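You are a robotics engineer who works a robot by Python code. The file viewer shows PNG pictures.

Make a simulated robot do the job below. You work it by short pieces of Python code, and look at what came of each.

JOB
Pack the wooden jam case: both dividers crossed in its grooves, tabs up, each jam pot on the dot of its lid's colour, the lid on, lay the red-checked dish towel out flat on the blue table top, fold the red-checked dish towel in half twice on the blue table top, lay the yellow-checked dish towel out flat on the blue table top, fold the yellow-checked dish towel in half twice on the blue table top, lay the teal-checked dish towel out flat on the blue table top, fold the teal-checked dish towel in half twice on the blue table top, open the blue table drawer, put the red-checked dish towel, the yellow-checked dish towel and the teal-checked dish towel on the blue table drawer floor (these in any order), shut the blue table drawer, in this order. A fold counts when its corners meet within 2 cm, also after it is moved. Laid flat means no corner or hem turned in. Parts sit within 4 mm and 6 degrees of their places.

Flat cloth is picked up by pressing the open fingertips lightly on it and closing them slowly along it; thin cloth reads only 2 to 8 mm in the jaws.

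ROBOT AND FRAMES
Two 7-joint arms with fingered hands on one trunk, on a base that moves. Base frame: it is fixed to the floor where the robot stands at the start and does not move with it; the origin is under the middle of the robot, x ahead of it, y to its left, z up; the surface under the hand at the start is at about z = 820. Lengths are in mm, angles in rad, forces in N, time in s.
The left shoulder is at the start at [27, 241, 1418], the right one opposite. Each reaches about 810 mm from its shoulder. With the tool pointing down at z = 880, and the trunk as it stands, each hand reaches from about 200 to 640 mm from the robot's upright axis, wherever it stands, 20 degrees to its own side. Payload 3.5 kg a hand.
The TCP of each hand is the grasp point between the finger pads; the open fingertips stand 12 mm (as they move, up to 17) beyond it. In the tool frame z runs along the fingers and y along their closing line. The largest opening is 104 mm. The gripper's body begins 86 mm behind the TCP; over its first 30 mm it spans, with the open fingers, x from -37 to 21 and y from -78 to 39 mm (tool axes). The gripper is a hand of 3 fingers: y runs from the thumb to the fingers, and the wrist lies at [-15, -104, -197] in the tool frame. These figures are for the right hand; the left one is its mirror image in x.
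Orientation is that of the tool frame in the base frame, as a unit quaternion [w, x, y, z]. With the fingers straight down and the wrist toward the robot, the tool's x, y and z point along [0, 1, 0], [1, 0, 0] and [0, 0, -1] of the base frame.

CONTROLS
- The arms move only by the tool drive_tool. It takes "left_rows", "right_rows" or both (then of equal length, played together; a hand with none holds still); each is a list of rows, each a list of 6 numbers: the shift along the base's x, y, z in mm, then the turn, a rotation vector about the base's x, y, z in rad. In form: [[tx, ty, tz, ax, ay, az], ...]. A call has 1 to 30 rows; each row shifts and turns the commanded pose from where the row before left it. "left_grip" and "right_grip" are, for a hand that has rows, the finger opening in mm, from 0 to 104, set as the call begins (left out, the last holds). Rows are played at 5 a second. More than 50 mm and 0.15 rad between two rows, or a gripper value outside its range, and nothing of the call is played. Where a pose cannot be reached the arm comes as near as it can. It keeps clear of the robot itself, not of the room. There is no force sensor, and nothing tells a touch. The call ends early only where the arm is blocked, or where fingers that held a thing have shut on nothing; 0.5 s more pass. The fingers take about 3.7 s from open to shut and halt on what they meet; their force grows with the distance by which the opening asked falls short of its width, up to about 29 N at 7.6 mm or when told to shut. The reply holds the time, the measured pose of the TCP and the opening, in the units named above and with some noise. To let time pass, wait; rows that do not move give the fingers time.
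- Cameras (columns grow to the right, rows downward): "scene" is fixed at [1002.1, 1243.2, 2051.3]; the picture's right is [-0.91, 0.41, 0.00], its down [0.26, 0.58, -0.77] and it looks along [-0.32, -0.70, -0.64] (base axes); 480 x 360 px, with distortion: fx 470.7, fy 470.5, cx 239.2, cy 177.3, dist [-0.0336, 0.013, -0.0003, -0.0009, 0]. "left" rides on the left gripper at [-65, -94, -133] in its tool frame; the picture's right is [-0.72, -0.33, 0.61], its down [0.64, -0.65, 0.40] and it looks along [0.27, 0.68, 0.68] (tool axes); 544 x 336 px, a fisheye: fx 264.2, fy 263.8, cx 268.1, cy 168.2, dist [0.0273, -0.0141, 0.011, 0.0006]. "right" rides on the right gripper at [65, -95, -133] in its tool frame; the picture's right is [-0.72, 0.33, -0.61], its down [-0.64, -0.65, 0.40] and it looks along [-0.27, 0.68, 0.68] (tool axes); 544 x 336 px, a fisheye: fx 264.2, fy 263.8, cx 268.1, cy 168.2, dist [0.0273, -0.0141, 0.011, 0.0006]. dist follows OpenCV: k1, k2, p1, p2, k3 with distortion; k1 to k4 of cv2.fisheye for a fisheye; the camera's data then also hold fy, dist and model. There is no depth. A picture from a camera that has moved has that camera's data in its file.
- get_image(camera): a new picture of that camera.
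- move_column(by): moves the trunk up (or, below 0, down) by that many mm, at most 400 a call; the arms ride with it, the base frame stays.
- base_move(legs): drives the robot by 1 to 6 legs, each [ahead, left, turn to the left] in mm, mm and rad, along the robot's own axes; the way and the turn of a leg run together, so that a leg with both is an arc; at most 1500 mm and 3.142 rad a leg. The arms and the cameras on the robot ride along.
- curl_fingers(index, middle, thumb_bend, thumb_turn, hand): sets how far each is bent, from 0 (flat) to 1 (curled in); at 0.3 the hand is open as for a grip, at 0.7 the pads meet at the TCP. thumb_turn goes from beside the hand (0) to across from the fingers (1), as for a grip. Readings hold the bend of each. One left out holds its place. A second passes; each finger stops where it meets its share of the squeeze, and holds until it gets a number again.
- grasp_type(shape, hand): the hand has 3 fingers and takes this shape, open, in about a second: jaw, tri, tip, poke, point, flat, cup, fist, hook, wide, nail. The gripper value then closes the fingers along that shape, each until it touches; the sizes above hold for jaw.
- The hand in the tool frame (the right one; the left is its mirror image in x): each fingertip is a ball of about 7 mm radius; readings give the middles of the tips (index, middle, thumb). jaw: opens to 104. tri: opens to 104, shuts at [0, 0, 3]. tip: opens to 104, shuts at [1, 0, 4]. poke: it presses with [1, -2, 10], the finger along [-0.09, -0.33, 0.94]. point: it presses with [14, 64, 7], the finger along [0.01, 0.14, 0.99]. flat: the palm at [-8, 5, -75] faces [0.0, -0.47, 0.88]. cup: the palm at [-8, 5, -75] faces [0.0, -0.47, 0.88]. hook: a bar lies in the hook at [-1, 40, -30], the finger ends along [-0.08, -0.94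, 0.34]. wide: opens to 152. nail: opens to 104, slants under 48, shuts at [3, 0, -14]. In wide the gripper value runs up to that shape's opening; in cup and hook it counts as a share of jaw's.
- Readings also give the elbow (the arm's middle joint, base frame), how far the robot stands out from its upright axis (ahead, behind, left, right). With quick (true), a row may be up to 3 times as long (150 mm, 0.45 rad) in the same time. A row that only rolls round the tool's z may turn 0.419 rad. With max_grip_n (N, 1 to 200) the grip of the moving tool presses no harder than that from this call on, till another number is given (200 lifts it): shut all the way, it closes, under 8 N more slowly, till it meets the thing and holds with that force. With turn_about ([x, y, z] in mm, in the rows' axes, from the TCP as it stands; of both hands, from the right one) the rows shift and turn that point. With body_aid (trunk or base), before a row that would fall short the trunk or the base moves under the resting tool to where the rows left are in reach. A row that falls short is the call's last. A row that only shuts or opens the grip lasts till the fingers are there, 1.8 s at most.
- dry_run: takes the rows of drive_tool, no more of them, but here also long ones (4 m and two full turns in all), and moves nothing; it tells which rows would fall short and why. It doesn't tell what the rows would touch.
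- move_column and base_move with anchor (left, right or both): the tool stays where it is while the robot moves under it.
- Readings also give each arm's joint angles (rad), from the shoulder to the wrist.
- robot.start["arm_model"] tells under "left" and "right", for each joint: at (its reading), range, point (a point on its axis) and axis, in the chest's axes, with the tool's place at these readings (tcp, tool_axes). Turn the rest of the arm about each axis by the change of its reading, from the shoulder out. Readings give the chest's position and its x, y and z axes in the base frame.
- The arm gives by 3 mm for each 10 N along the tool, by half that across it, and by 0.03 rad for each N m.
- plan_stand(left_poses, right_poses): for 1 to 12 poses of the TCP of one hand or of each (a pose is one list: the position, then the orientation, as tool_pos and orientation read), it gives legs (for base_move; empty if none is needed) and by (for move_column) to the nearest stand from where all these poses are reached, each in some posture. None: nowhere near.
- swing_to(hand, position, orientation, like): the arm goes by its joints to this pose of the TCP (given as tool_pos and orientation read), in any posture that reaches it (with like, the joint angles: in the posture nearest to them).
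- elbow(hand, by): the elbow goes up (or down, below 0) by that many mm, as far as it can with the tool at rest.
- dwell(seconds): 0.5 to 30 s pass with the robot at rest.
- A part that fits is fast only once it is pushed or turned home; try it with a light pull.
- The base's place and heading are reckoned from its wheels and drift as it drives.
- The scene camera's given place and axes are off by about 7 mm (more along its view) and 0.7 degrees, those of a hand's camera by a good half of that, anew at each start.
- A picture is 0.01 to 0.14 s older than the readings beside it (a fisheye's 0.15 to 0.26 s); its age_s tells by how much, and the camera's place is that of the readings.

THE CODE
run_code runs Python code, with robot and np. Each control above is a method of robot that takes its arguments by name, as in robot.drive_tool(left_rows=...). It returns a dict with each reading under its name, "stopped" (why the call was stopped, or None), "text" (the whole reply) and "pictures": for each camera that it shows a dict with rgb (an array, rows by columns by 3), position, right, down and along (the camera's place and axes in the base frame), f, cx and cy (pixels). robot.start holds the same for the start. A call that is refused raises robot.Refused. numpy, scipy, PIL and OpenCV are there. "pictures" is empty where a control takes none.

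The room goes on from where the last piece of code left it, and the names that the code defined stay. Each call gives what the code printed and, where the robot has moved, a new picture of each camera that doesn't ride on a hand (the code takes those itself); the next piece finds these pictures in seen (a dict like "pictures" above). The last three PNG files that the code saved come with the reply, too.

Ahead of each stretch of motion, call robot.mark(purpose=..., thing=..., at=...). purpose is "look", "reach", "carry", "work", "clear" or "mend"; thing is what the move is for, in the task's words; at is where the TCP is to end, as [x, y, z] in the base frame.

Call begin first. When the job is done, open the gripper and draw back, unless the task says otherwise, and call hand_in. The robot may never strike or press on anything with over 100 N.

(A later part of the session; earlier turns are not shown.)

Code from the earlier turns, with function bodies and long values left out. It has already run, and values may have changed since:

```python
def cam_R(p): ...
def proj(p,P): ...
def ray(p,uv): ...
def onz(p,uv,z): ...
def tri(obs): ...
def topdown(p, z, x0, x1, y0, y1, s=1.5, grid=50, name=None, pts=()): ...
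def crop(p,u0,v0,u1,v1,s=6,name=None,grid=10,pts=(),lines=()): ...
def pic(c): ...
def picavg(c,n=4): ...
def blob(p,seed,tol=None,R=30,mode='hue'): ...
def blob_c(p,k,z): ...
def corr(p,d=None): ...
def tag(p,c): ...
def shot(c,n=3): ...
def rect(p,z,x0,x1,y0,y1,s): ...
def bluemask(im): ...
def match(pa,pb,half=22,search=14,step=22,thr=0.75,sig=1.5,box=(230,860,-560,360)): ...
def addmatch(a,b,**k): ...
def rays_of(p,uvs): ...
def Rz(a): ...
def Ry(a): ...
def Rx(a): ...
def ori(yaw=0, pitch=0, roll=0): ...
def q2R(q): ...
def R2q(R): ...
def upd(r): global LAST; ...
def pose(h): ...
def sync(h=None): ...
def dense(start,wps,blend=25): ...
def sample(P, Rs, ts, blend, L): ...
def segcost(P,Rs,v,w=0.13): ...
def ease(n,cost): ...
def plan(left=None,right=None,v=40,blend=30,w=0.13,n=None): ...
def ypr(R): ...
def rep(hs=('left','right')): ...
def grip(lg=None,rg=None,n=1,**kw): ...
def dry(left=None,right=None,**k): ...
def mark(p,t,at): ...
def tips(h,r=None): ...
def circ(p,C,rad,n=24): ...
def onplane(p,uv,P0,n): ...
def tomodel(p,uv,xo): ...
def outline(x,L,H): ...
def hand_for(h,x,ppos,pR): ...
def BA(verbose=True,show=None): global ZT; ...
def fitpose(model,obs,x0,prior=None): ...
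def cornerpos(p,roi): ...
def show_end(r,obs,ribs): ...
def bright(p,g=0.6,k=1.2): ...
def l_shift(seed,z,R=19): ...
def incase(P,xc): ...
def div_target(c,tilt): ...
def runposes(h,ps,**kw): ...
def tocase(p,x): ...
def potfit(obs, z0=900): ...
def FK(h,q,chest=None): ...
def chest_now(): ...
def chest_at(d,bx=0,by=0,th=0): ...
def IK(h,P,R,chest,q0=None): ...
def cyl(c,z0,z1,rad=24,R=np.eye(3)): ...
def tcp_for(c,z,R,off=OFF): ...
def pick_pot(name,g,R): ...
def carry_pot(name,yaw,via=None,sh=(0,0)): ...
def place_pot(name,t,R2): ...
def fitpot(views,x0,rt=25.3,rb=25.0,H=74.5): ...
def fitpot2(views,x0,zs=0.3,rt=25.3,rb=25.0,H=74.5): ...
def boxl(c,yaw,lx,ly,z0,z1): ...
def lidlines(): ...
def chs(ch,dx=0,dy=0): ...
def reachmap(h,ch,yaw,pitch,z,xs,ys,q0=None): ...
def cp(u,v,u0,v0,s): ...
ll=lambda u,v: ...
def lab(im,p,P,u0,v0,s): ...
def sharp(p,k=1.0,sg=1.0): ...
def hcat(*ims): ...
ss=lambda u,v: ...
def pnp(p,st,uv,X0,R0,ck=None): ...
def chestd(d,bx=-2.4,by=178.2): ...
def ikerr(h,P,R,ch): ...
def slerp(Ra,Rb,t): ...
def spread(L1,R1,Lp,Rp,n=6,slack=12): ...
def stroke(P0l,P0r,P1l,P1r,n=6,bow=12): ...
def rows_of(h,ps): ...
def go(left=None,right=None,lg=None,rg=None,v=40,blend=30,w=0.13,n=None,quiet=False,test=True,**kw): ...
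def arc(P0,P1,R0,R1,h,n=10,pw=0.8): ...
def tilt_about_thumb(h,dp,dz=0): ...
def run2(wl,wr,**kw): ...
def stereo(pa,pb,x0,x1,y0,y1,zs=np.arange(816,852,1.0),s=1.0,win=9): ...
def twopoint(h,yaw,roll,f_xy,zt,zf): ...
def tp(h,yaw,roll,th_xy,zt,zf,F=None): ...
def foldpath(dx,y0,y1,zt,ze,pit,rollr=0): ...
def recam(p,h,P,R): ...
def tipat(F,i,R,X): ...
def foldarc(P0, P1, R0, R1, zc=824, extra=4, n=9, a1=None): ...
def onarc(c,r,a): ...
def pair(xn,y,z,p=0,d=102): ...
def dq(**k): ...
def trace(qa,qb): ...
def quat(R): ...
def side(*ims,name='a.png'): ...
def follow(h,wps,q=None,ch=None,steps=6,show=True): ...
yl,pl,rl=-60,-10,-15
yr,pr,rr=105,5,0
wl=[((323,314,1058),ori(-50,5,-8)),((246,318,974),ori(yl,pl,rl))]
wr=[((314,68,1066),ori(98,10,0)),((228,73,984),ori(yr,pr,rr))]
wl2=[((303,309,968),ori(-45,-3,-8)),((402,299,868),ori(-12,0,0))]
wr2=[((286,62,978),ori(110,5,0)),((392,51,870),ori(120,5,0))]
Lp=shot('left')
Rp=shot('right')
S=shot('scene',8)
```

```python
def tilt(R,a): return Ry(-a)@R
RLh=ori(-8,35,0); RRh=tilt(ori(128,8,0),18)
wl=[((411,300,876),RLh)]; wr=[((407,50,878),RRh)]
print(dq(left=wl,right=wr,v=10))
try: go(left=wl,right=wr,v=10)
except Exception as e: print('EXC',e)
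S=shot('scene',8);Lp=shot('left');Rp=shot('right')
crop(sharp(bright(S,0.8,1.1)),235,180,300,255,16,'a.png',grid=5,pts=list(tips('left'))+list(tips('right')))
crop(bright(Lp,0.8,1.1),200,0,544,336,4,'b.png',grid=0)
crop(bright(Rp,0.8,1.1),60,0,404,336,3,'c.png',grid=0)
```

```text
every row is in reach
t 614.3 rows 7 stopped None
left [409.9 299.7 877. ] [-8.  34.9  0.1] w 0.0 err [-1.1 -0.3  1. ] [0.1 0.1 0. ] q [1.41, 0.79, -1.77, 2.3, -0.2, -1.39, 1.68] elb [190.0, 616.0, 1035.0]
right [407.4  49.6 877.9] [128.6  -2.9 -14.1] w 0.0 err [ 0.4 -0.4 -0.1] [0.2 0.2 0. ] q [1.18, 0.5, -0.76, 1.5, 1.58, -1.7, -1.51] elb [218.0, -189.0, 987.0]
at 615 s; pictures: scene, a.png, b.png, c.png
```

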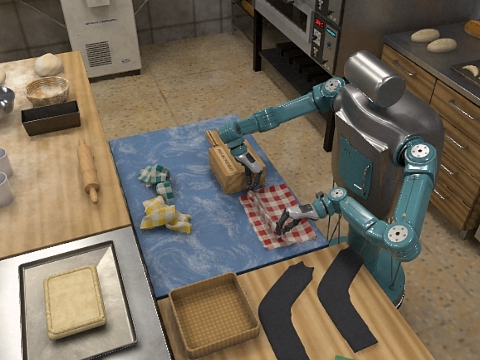

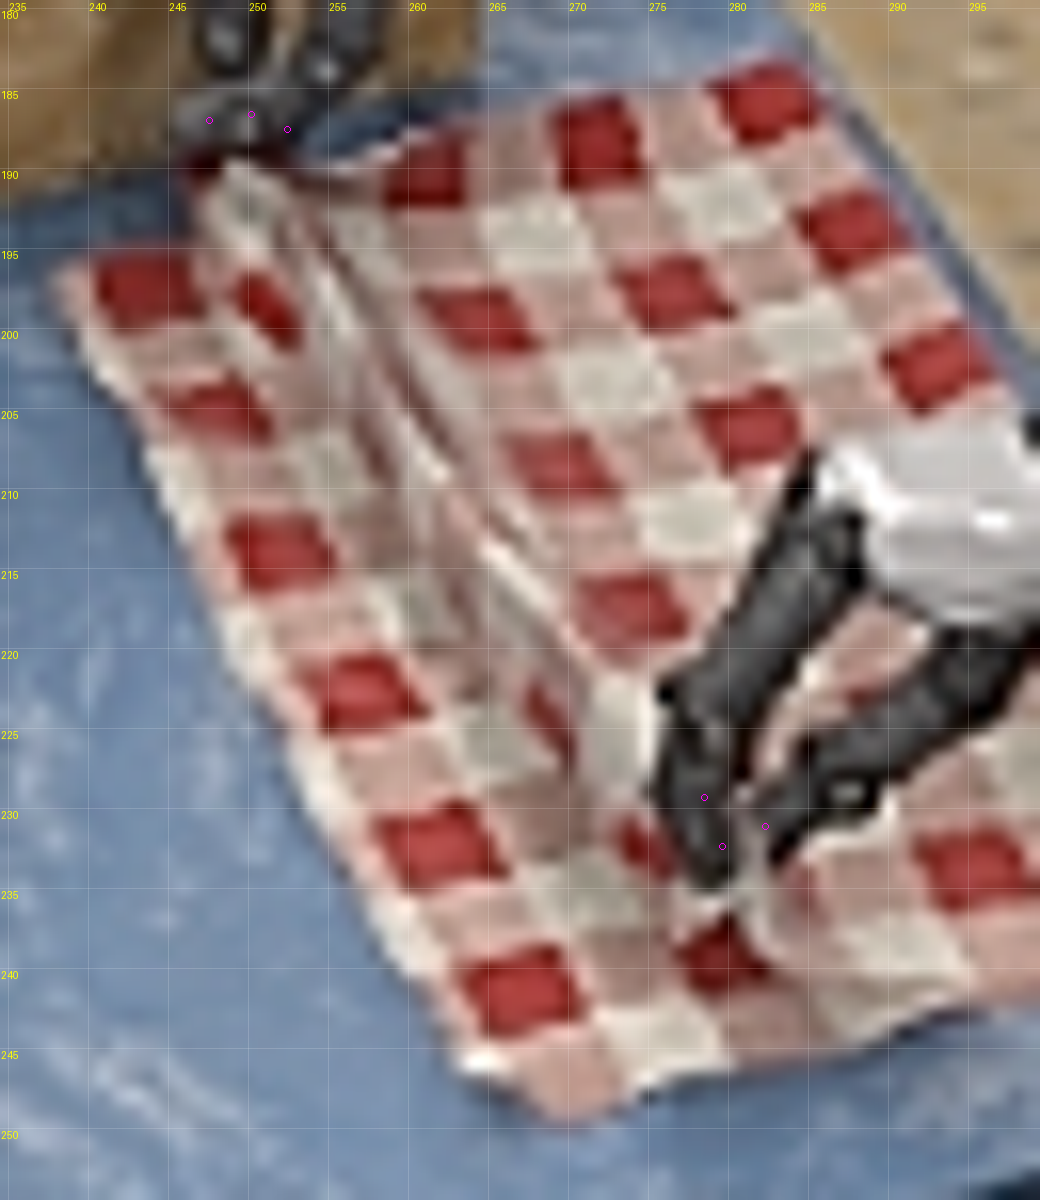

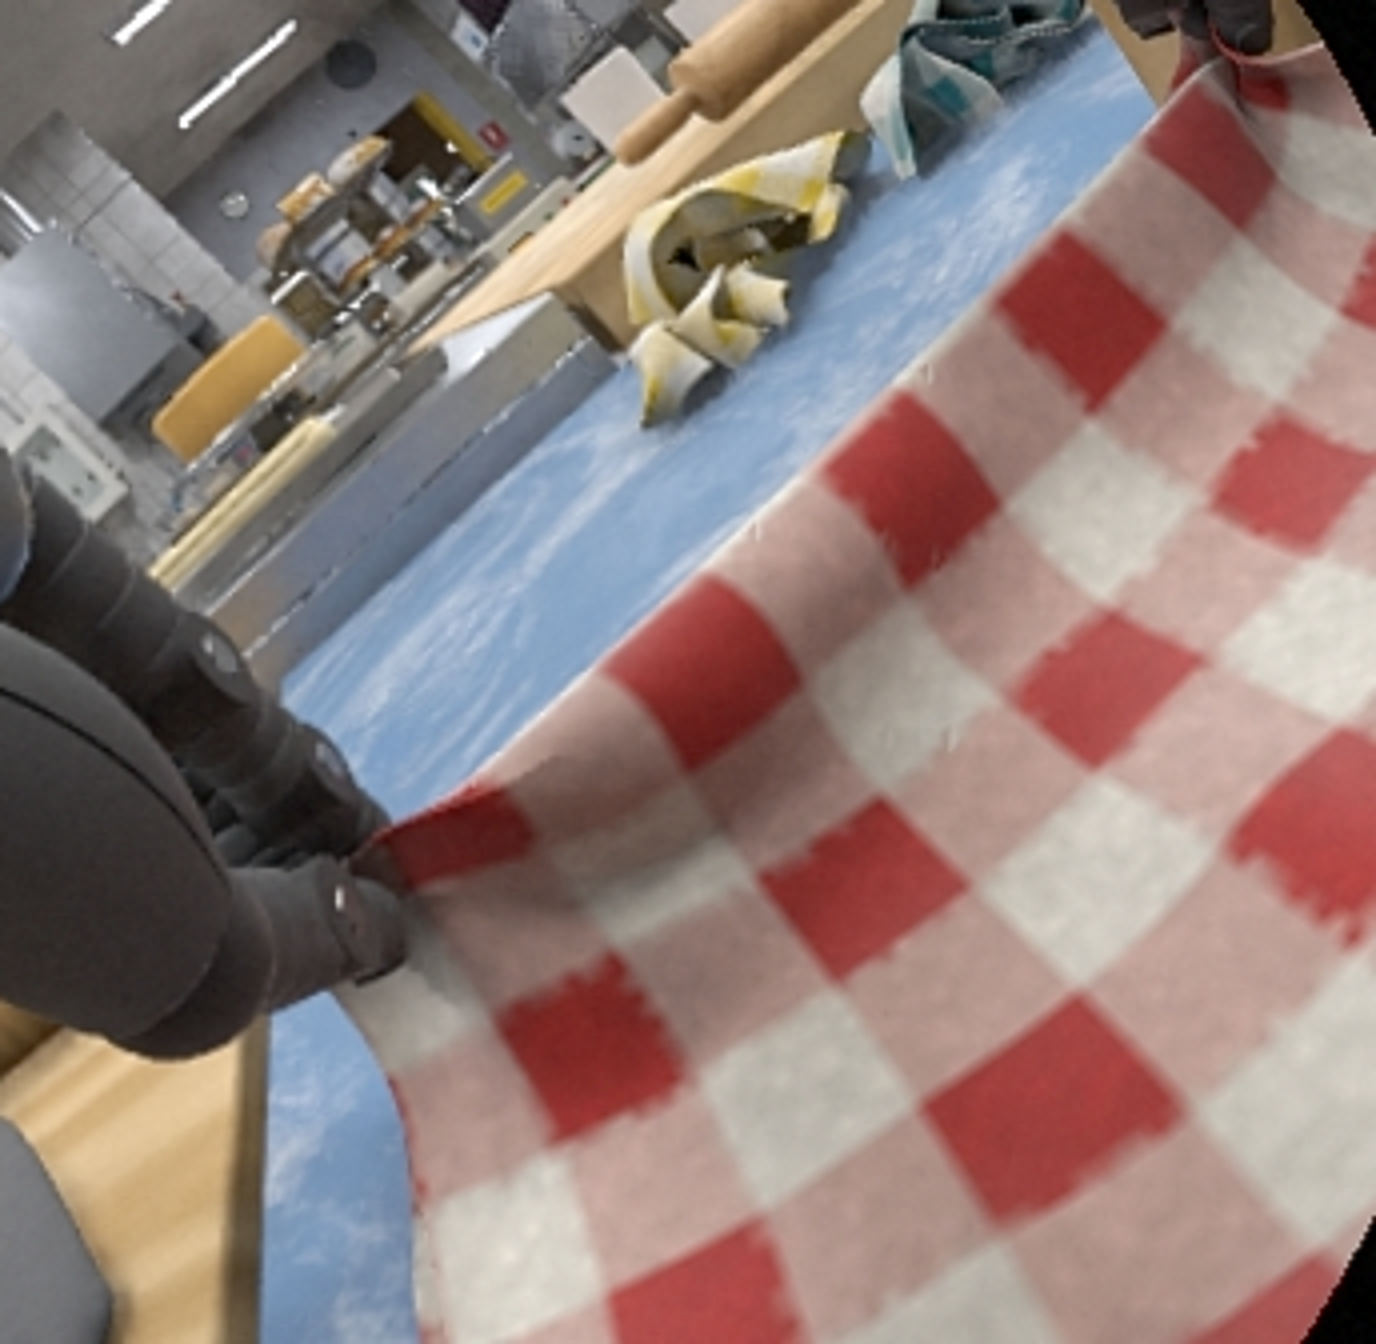

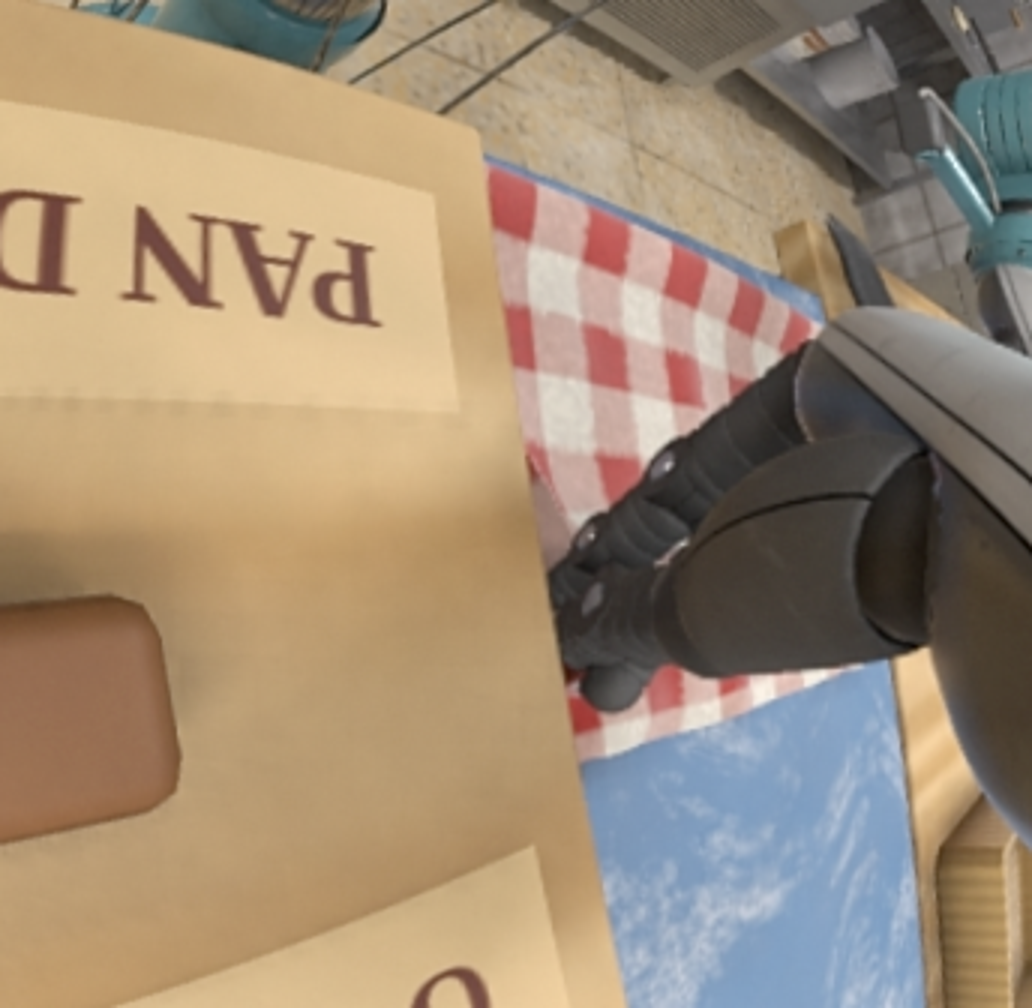

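```python
mark('work','red-checked dish towel',[426,175,847])
RLh=ori(5,38,0); RRh=tilt(ori(128,8,0),18)
wl=[((424,302,864),RLh),((428,302,846),RLh)]; wr=[((419,49,866),RRh),((422,49,849),RRh)]
print(dq(left=wl,right=wr,v=10))
try: go(left=wl,right=wr,v=12,blend=8)
except Exception as e: print('EXC',e)
S=shot('scene',8);Lp=shot('left');Rp=shot('right')
crop(sharp(bright(S,0.8,1.1)),235,180,300,255,16,'a.png',grid=5,pts=list(tips('left'))+list(tips('right')))
crop(bright(Lp,0.8,1.1),200,0,544,336,4,'b.png',grid=0)
```

```text
every row is in reach
t 616.1 rows 5 stopped None
left [426.7 302.  847.1] [ 4.7 37.9  0.4] w 0.0 err [-1.3  0.   1.1] [ 0.3  0.1 -0.1] q [1.3, 0.62, -1.76, 2.13, -0.3, -1.64, 1.76] elb [207.0, 572.0, 1000.0]
right [422.4  49.3 848.8] [128.7  -2.9 -14. ] w 0.0 err [ 0.4  0.3 -0.2] [0.2 0.3 0.1] q [1.17, 0.47, -0.78, 1.39, 1.54, -1.67, -1.61] elb [219.0, -179.0, 982.0]
at 616 s; pictures: scene, a.png, b.png
```

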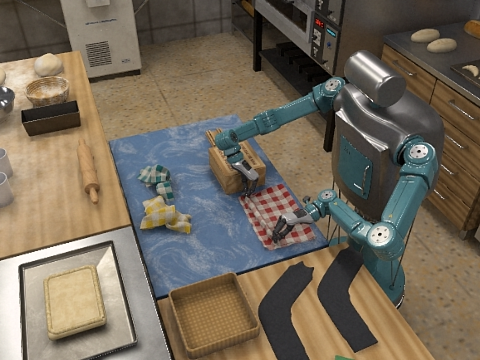

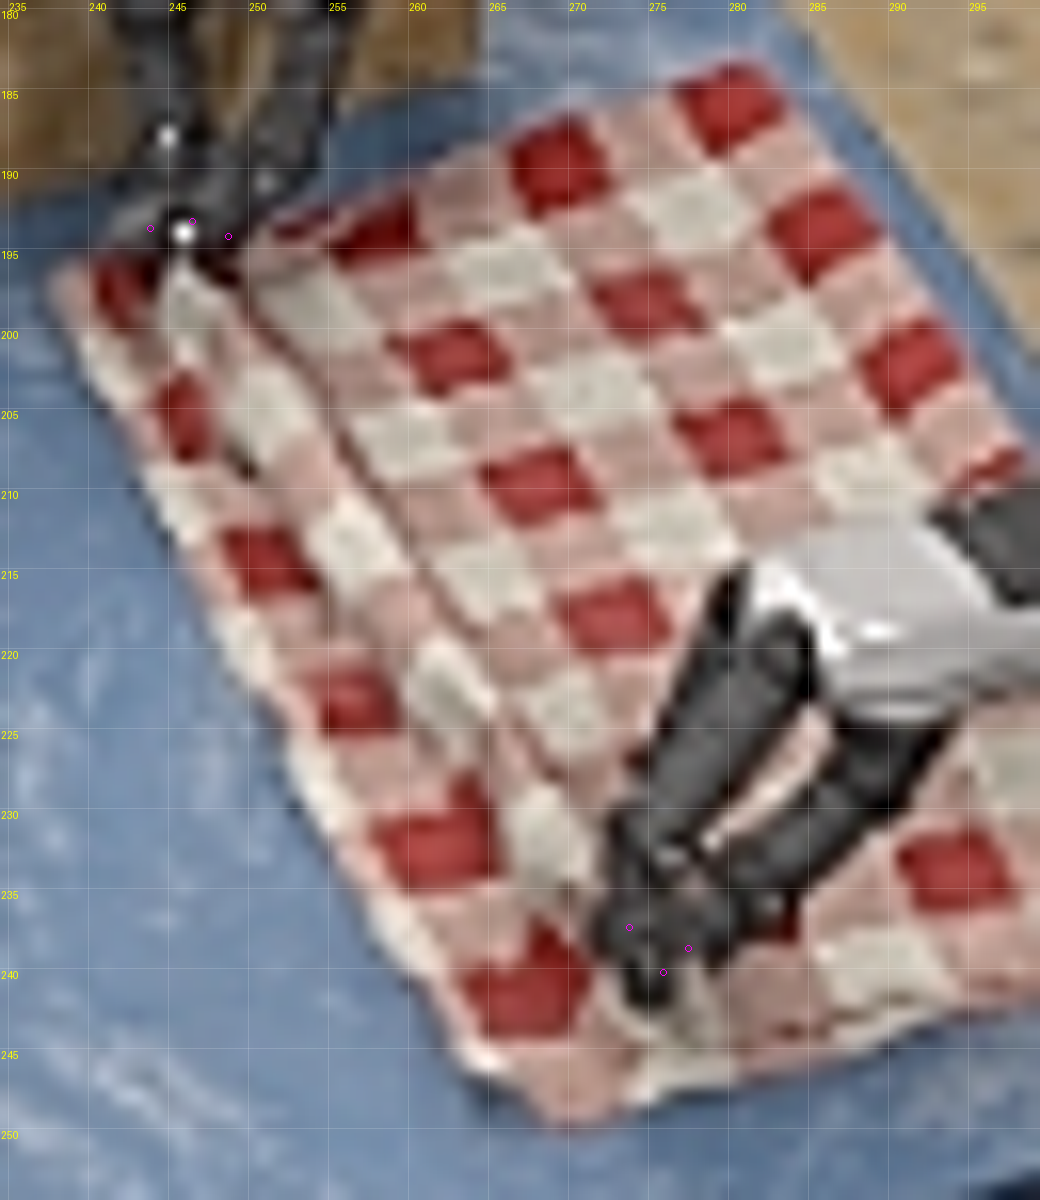

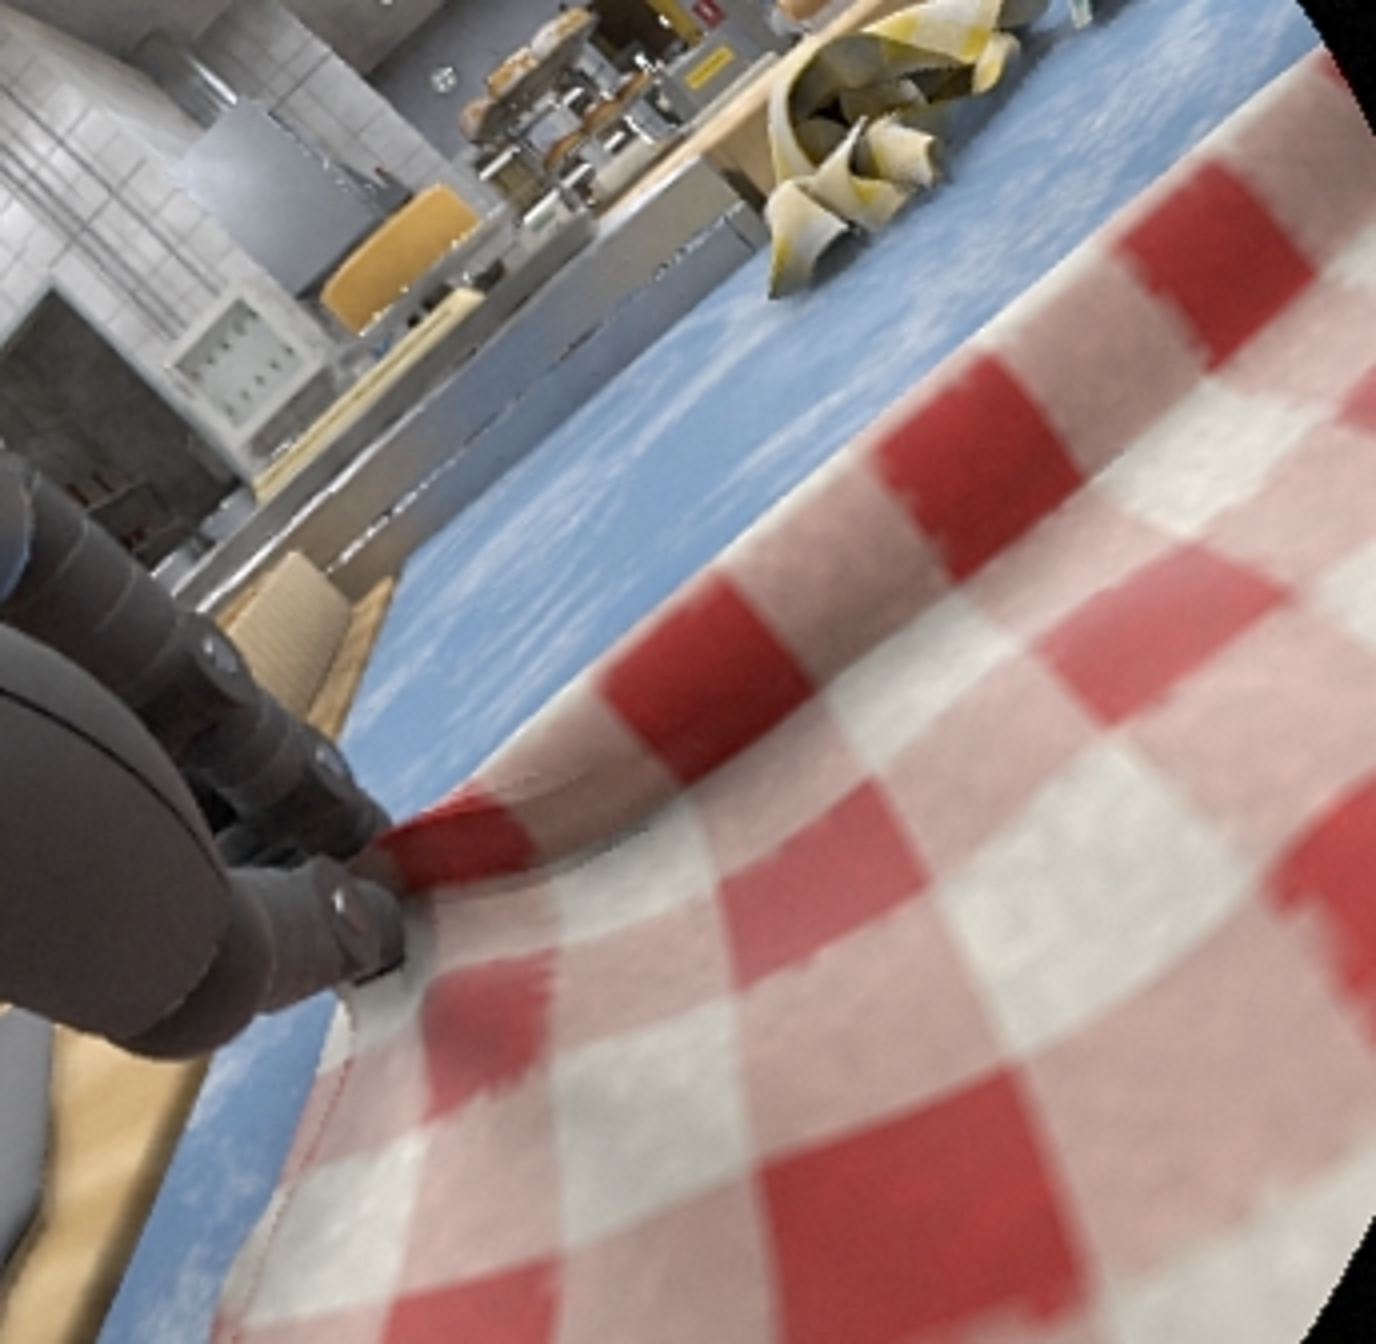

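```python
mark('clear','red-checked dish towel',[420,290,930])
try:
    go(left=[((428,302,849),RLh)],right=[((422,49,850),RRh)],lg=36,rg=32,n=5,quiet=True)
    go(left=[((426,302,880),ori(0,32,0)),((425,296,945),ori(-55,5,0))],right=[((420,52,885),tilt(ori(124,8,0),14)),((385,85,950),ori(100,5,0))],v=20,blend=15)
except Exception as e: print('EXC',e)
S=shot('scene',8);Lp=shot('left');Rp=shot('right')
crop(sharp(bright(S,0.8,1.1)),230,175,325,255,14,'a.png',grid=5)
topdown(bright(Lp,0.8,1.1),828,230,500,0,350,4,grid=20,name='b.png')
topdown(bright(Rp,0.8,1.1),828,230,500,0,350,4,grid=20,name='c.png')
```

```text
t 621.0 rows 12 stopped None
left [424.5 296.2 946.7] [-54.9   5.   -0.1] w 35.7 err [-0.5  0.2  1.7] [-0.1  0.1  0.1] q [1.96, 0.83, -1.78, 1.87, 1.62, -0.74, 0.08] elb [196.0, 624.0, 1160.0]
right [385.7  84.8 949.9] [99.9  5.4  0.1] w 33.6 err [ 0.7 -0.2 -0.1] [ 0.4  0.2 -0.1] q [1.24, 0.49, -0.7, 1.61, 1.64, -1.64, -0.79] elb [228.0, -185.0, 1003.0]
at 621 s; pictures: scene, a.png, b.png, c.png
```

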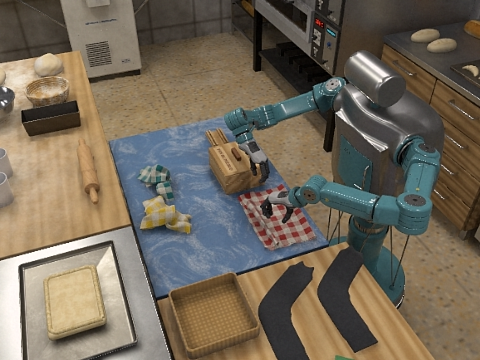

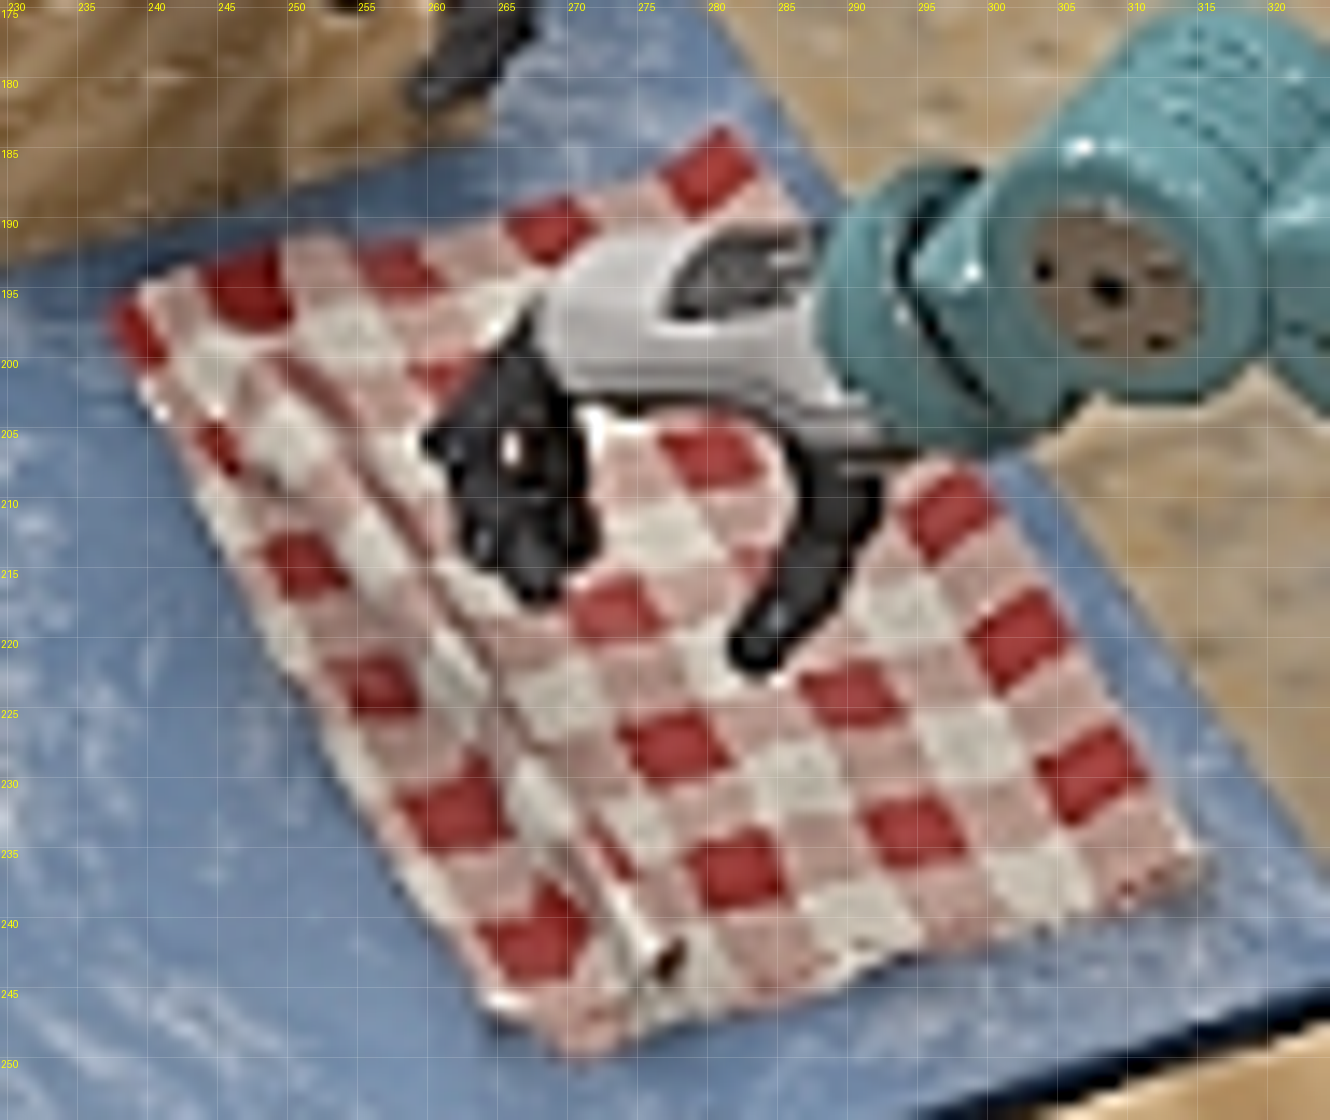

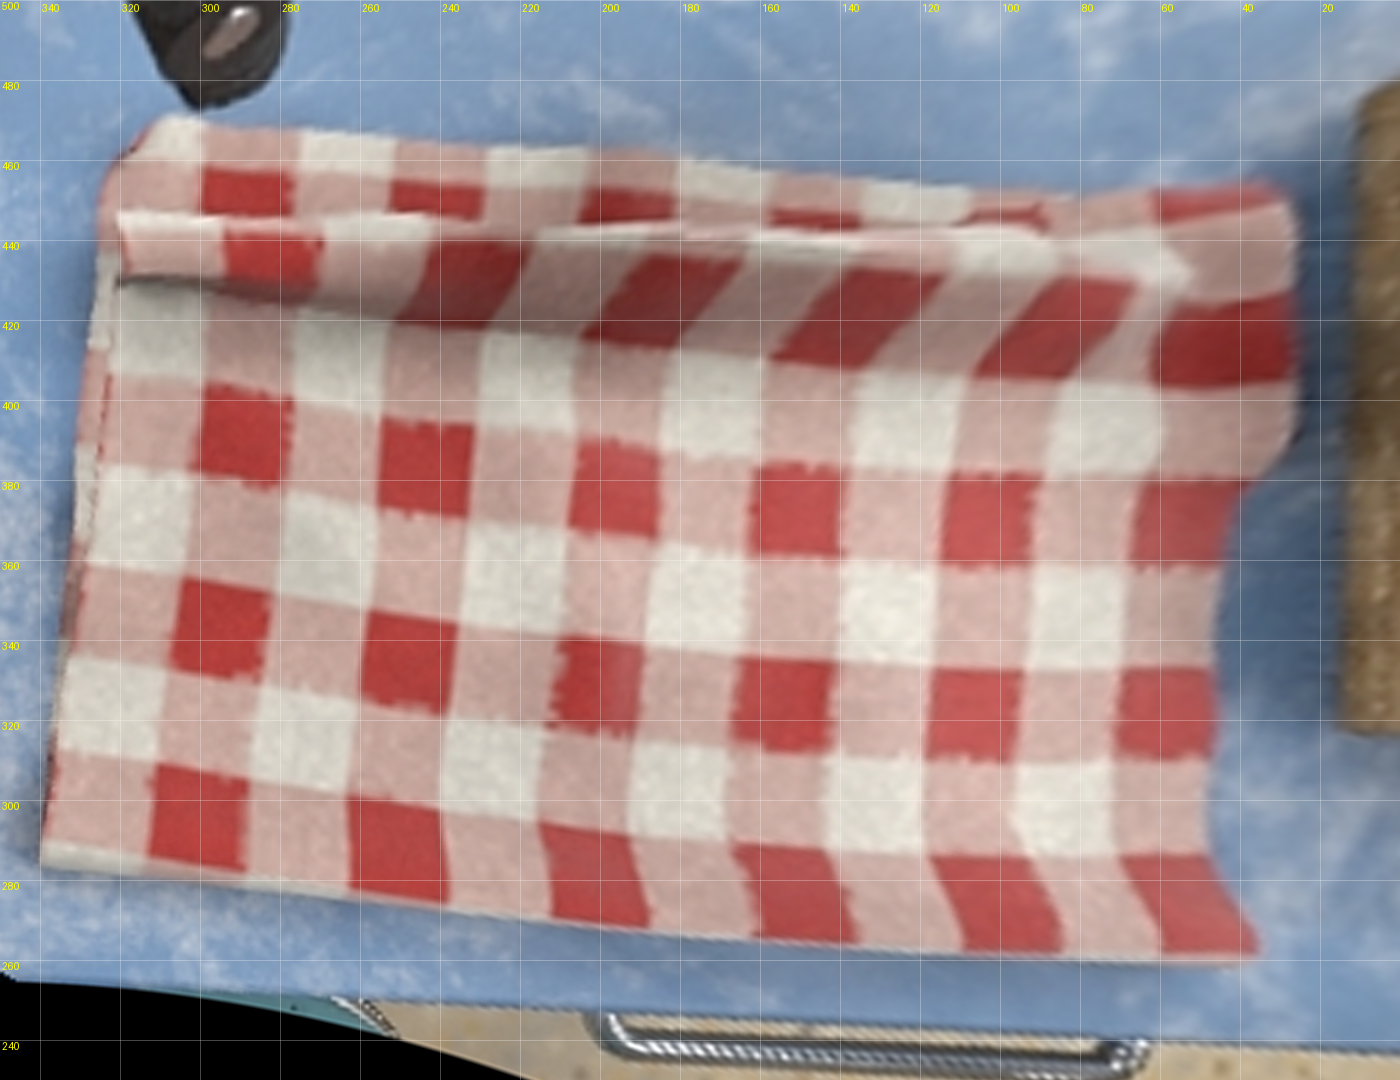

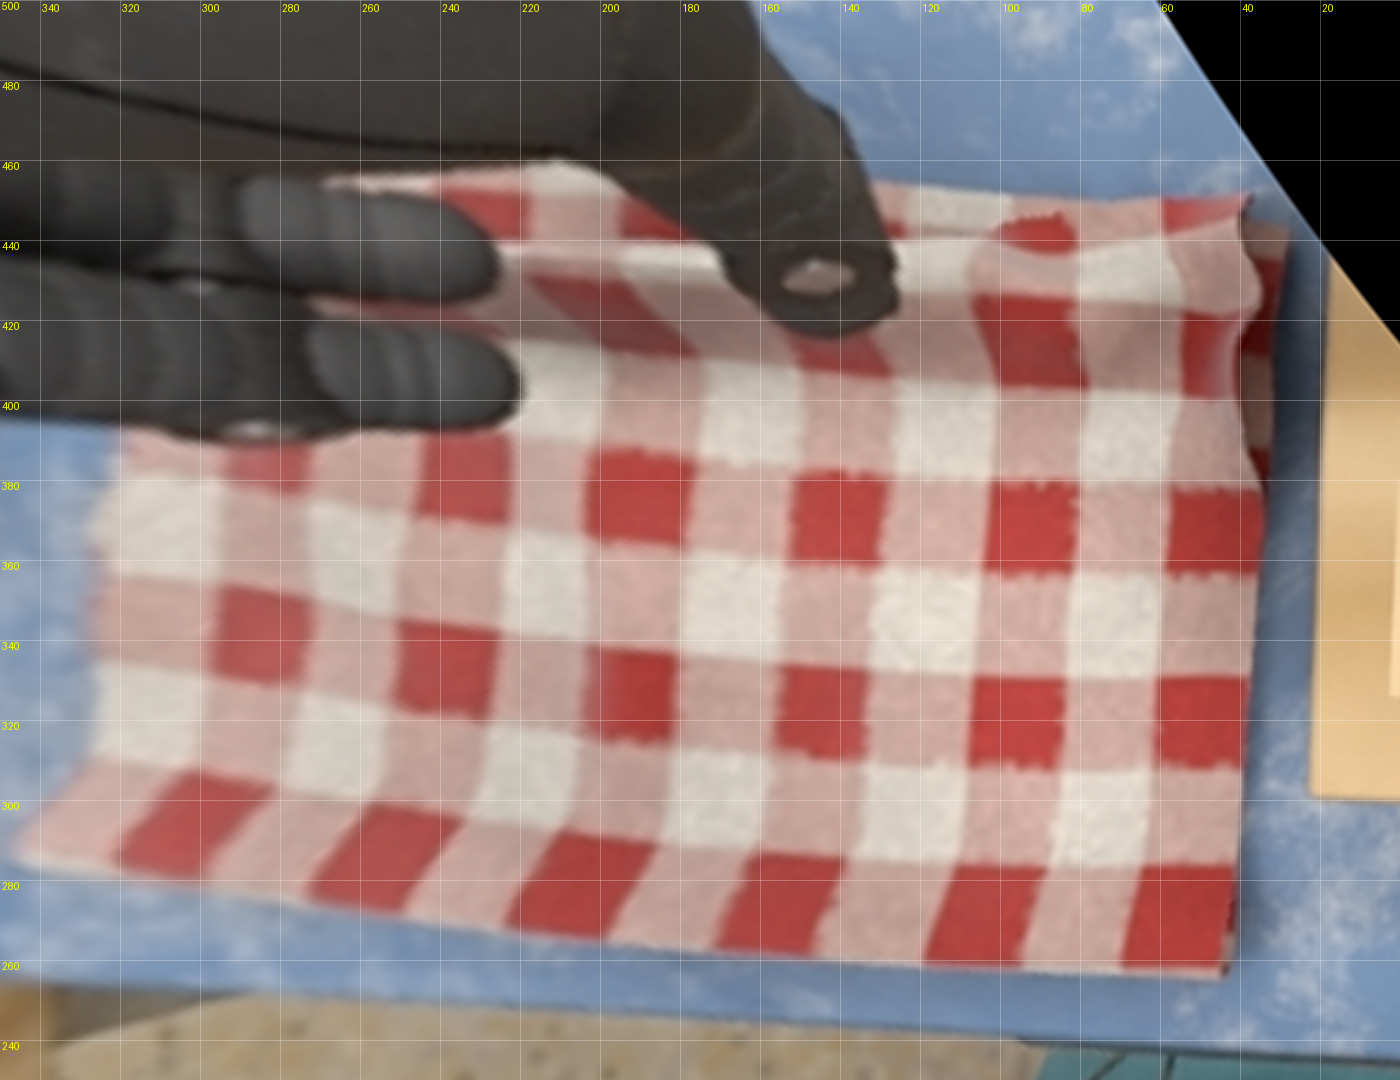

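```python
print(Lp['position'],Rp['position'])
u,v=proj(Lp,np.array([445,315,835.])); print(u,v)
a=crop(bright(Lp,0.8,1.1),int(u-50),int(v-45),int(u+50),int(v+45),9,None,grid=10)
b=crop(sharp(bright(S,0.8,1.1)),258,228,290,256,26,None,grid=5)
side(a,b,name='a.png')
u,v=proj(Rp,np.array([440,40,830.])); print(u,v)
a=crop(bright(Rp,0.8,1.1),int(u-45),int(v-50),int(u+45),min(336,int(v+40)),9,None,grid=10)
u,v=proj(Lp,np.array([440,40,830.])); print(u,v)
b=crop(bright(Lp,0.8,1.1),int(u-30),int(v-25),int(u+30),int(v+30),14,None,grid=10)
side(a,b,name='b.png')
```

```text
[ 318.6   345.61 1068.82] [ 342.83  -35.49 1076.65]
330.07210790936705 272.946404984007
199.1864673680746 319.5243327935921
347.88379206168327 75.89118334624519
at 621 s; pictures: a.png, b.png
```

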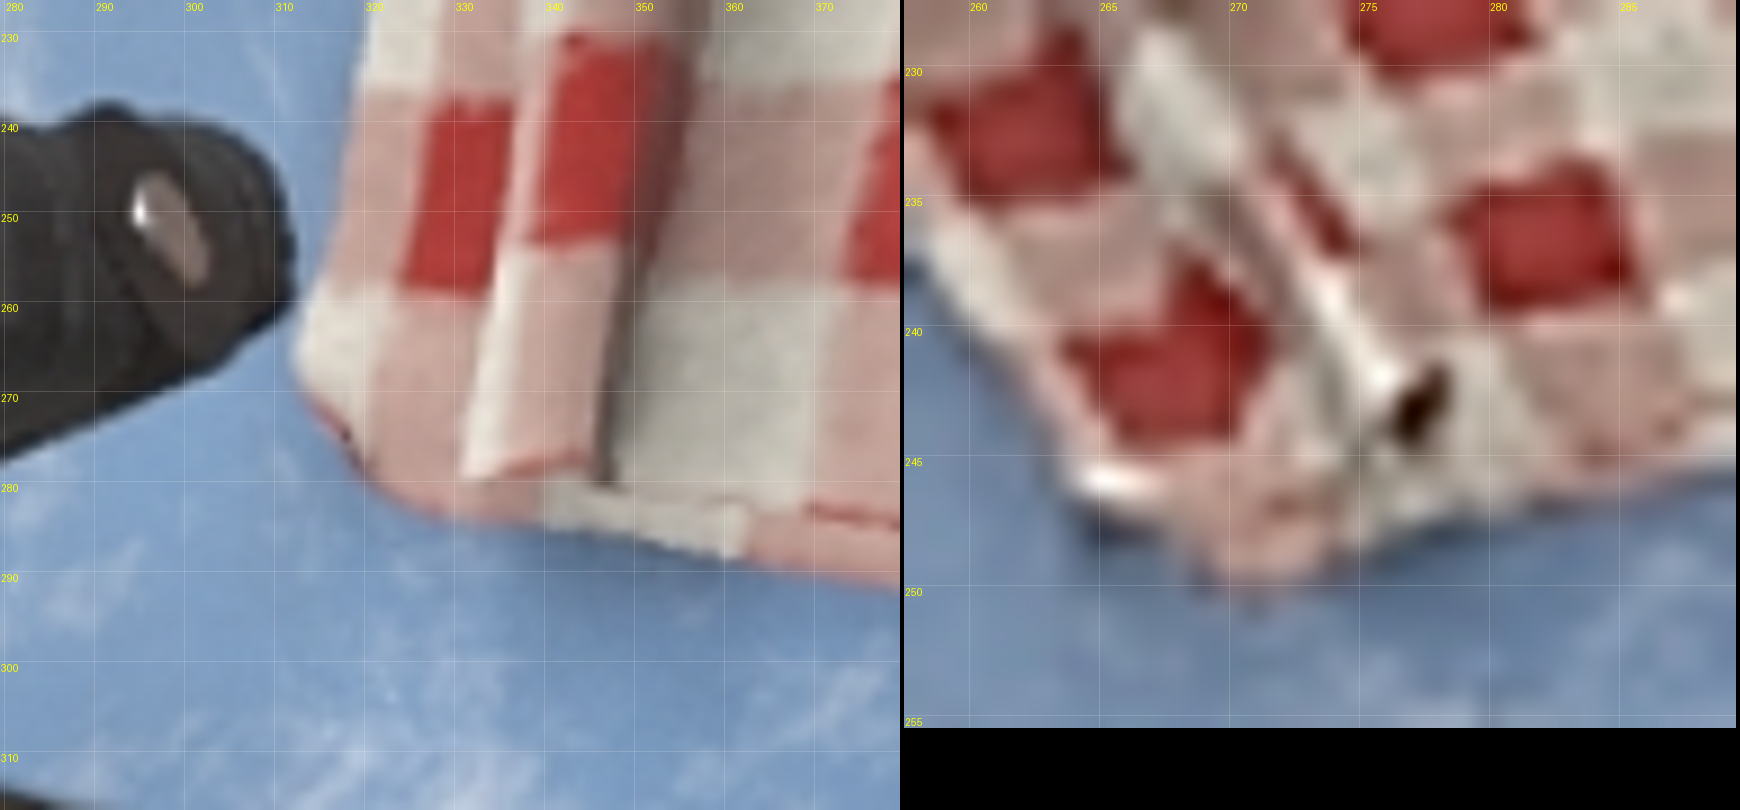

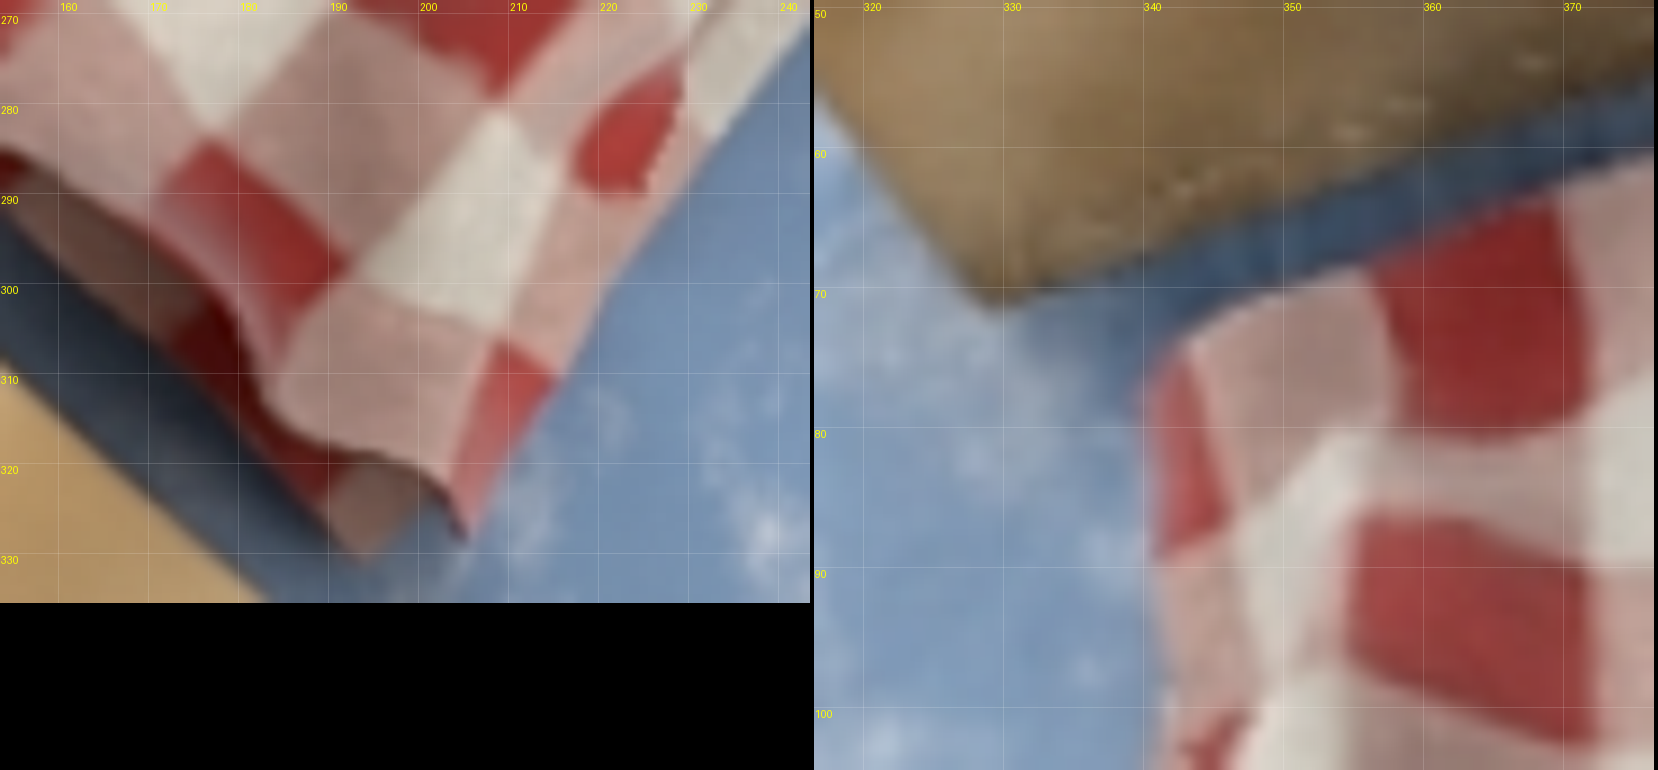

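```python
print('L3',tri([(Rp,(205.5,329)),(Lp,(339.6,77.2))]))
print('L3 red/pink',tri([(Rp,(215.5,311)),(Lp,(341,89.5))]))
print('L3 red in',tri([(Rp,(208.8,306)),(Lp,(346,86.5))]))
print('crease',tri([(Rp,(192.3,298)),(Lp,(358,80))]))
print('chk',tri([(Rp,(208.7,280.5)),(Lp,(354.5,96.5))]))
print('L2',onz(Rp,(194,331.5),820),onz(Rp,(194,331.5),823))
print('ridge end',tri([(Lp,(333,279.5)),(S,(276.5,242))]))
print('dog',tri([(Lp,(312.5,268)),(S,(263.5,246.5))]), tri([(Lp,(324,283)),(S,(271,250))]))
```

```text
L3 (array([452.6,  36.5, 830. ]), [[1.3, 0.7], [0.9, -0.1]])
L3 red/pink (array([452.4,  60.1, 826.1]), [[0.8, 0.4], [0.7, -0.0]])
L3 red in (array([443. ,  59.2, 827.5]), [[1.2, 0.6], [0.9, -0.1]])
crease (array([423.6,  54.1, 827.4]), [[1.1, 0.6], [0.8, -0.1]])
chk (array([429.4,  82.8, 825. ]), [[2.2, 1.3], [1.9, -0.2]])
L2 [446.44  29.31 820.  ] [445.23  28.56 823.  ]
ridge end (array([434.5, 322. , 848.4]), [[-0.6, -0.9], [0.2, 0.2]])
dog (array([474.1, 306.7, 825.9]), [[-1.5, -2.6], [0.7, 0.6]]) (array([457.2, 324.7, 822. ]), [[0.2, 0.4], [-0.1, -0.1]])
at 621 s; pictures: none, as the robot has not moved
```

```python
mark('reach','red-checked dish towel',[282,188.5,830])
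RR=ori(86.6,0,0); RLh=ori(-93.4,0,0)
wl=[((405,230,925),ori(-85,0,0)),((393,179,895),RLh),((393,179,868),RLh)]
wr=[((320,150,925),ori(92,0,0)),((282,188.5,885),RR),((282,188.5,852),RR)]
print(dq(left=wl,right=wr,v=25))
try: go(left=wl,right=wr,lg=38,rg=38,v=22,blend=20)
except Exception as e: print('EXC',e)
S=shot('scene',4);Lp=shot('left');Rp=shot('right')
print(tips('left'),tips('right'))
topdown(bright(Lp,0.8,1.1),824,230,500,20,350,4,grid=20,name='b.png',pts=[(393,179,824),(282,188.5,824)])
topdown(bright(Rp,0.8,1.1),824,230,500,20,350,4,grid=20,name='c.png',pts=[(393,179,824),(282,188.5,824)])
```

```text
every row is in reach
t 623.7 rows 11 stopped None
left [391.5 179.  868.3] [-93.7  -0.1  -0.2] w 36.5 err [-1.5  0.   0.3] [ 0.1  0.2 -0.3] q [1.72, 0.41, -1.68, 1.51, 1.94, -0.9, -0.7] elb [263.0, 514.0, 1105.0]
right [282.2 188.5 852.3] [86.8 -0.   0. ] w 38.2 err [0.2 0.  0.3] [0.  0.  0.2] q [1.01, 0.4, -0.98, 2.04, 1.13, -1.41, -0.2] elb [198.0, -155.0, 937.0]
[[383.61 153.06 864.08]
 [400.53 152.88 863.81]
 [392.92 206.07 864.95]] [[277.59 215.2  848.  ]
 [295.04 213.82 848.4 ]
 [280.77 161.14 848.7 ]]
at 624 s; pictures: scene, b.png, c.png
```

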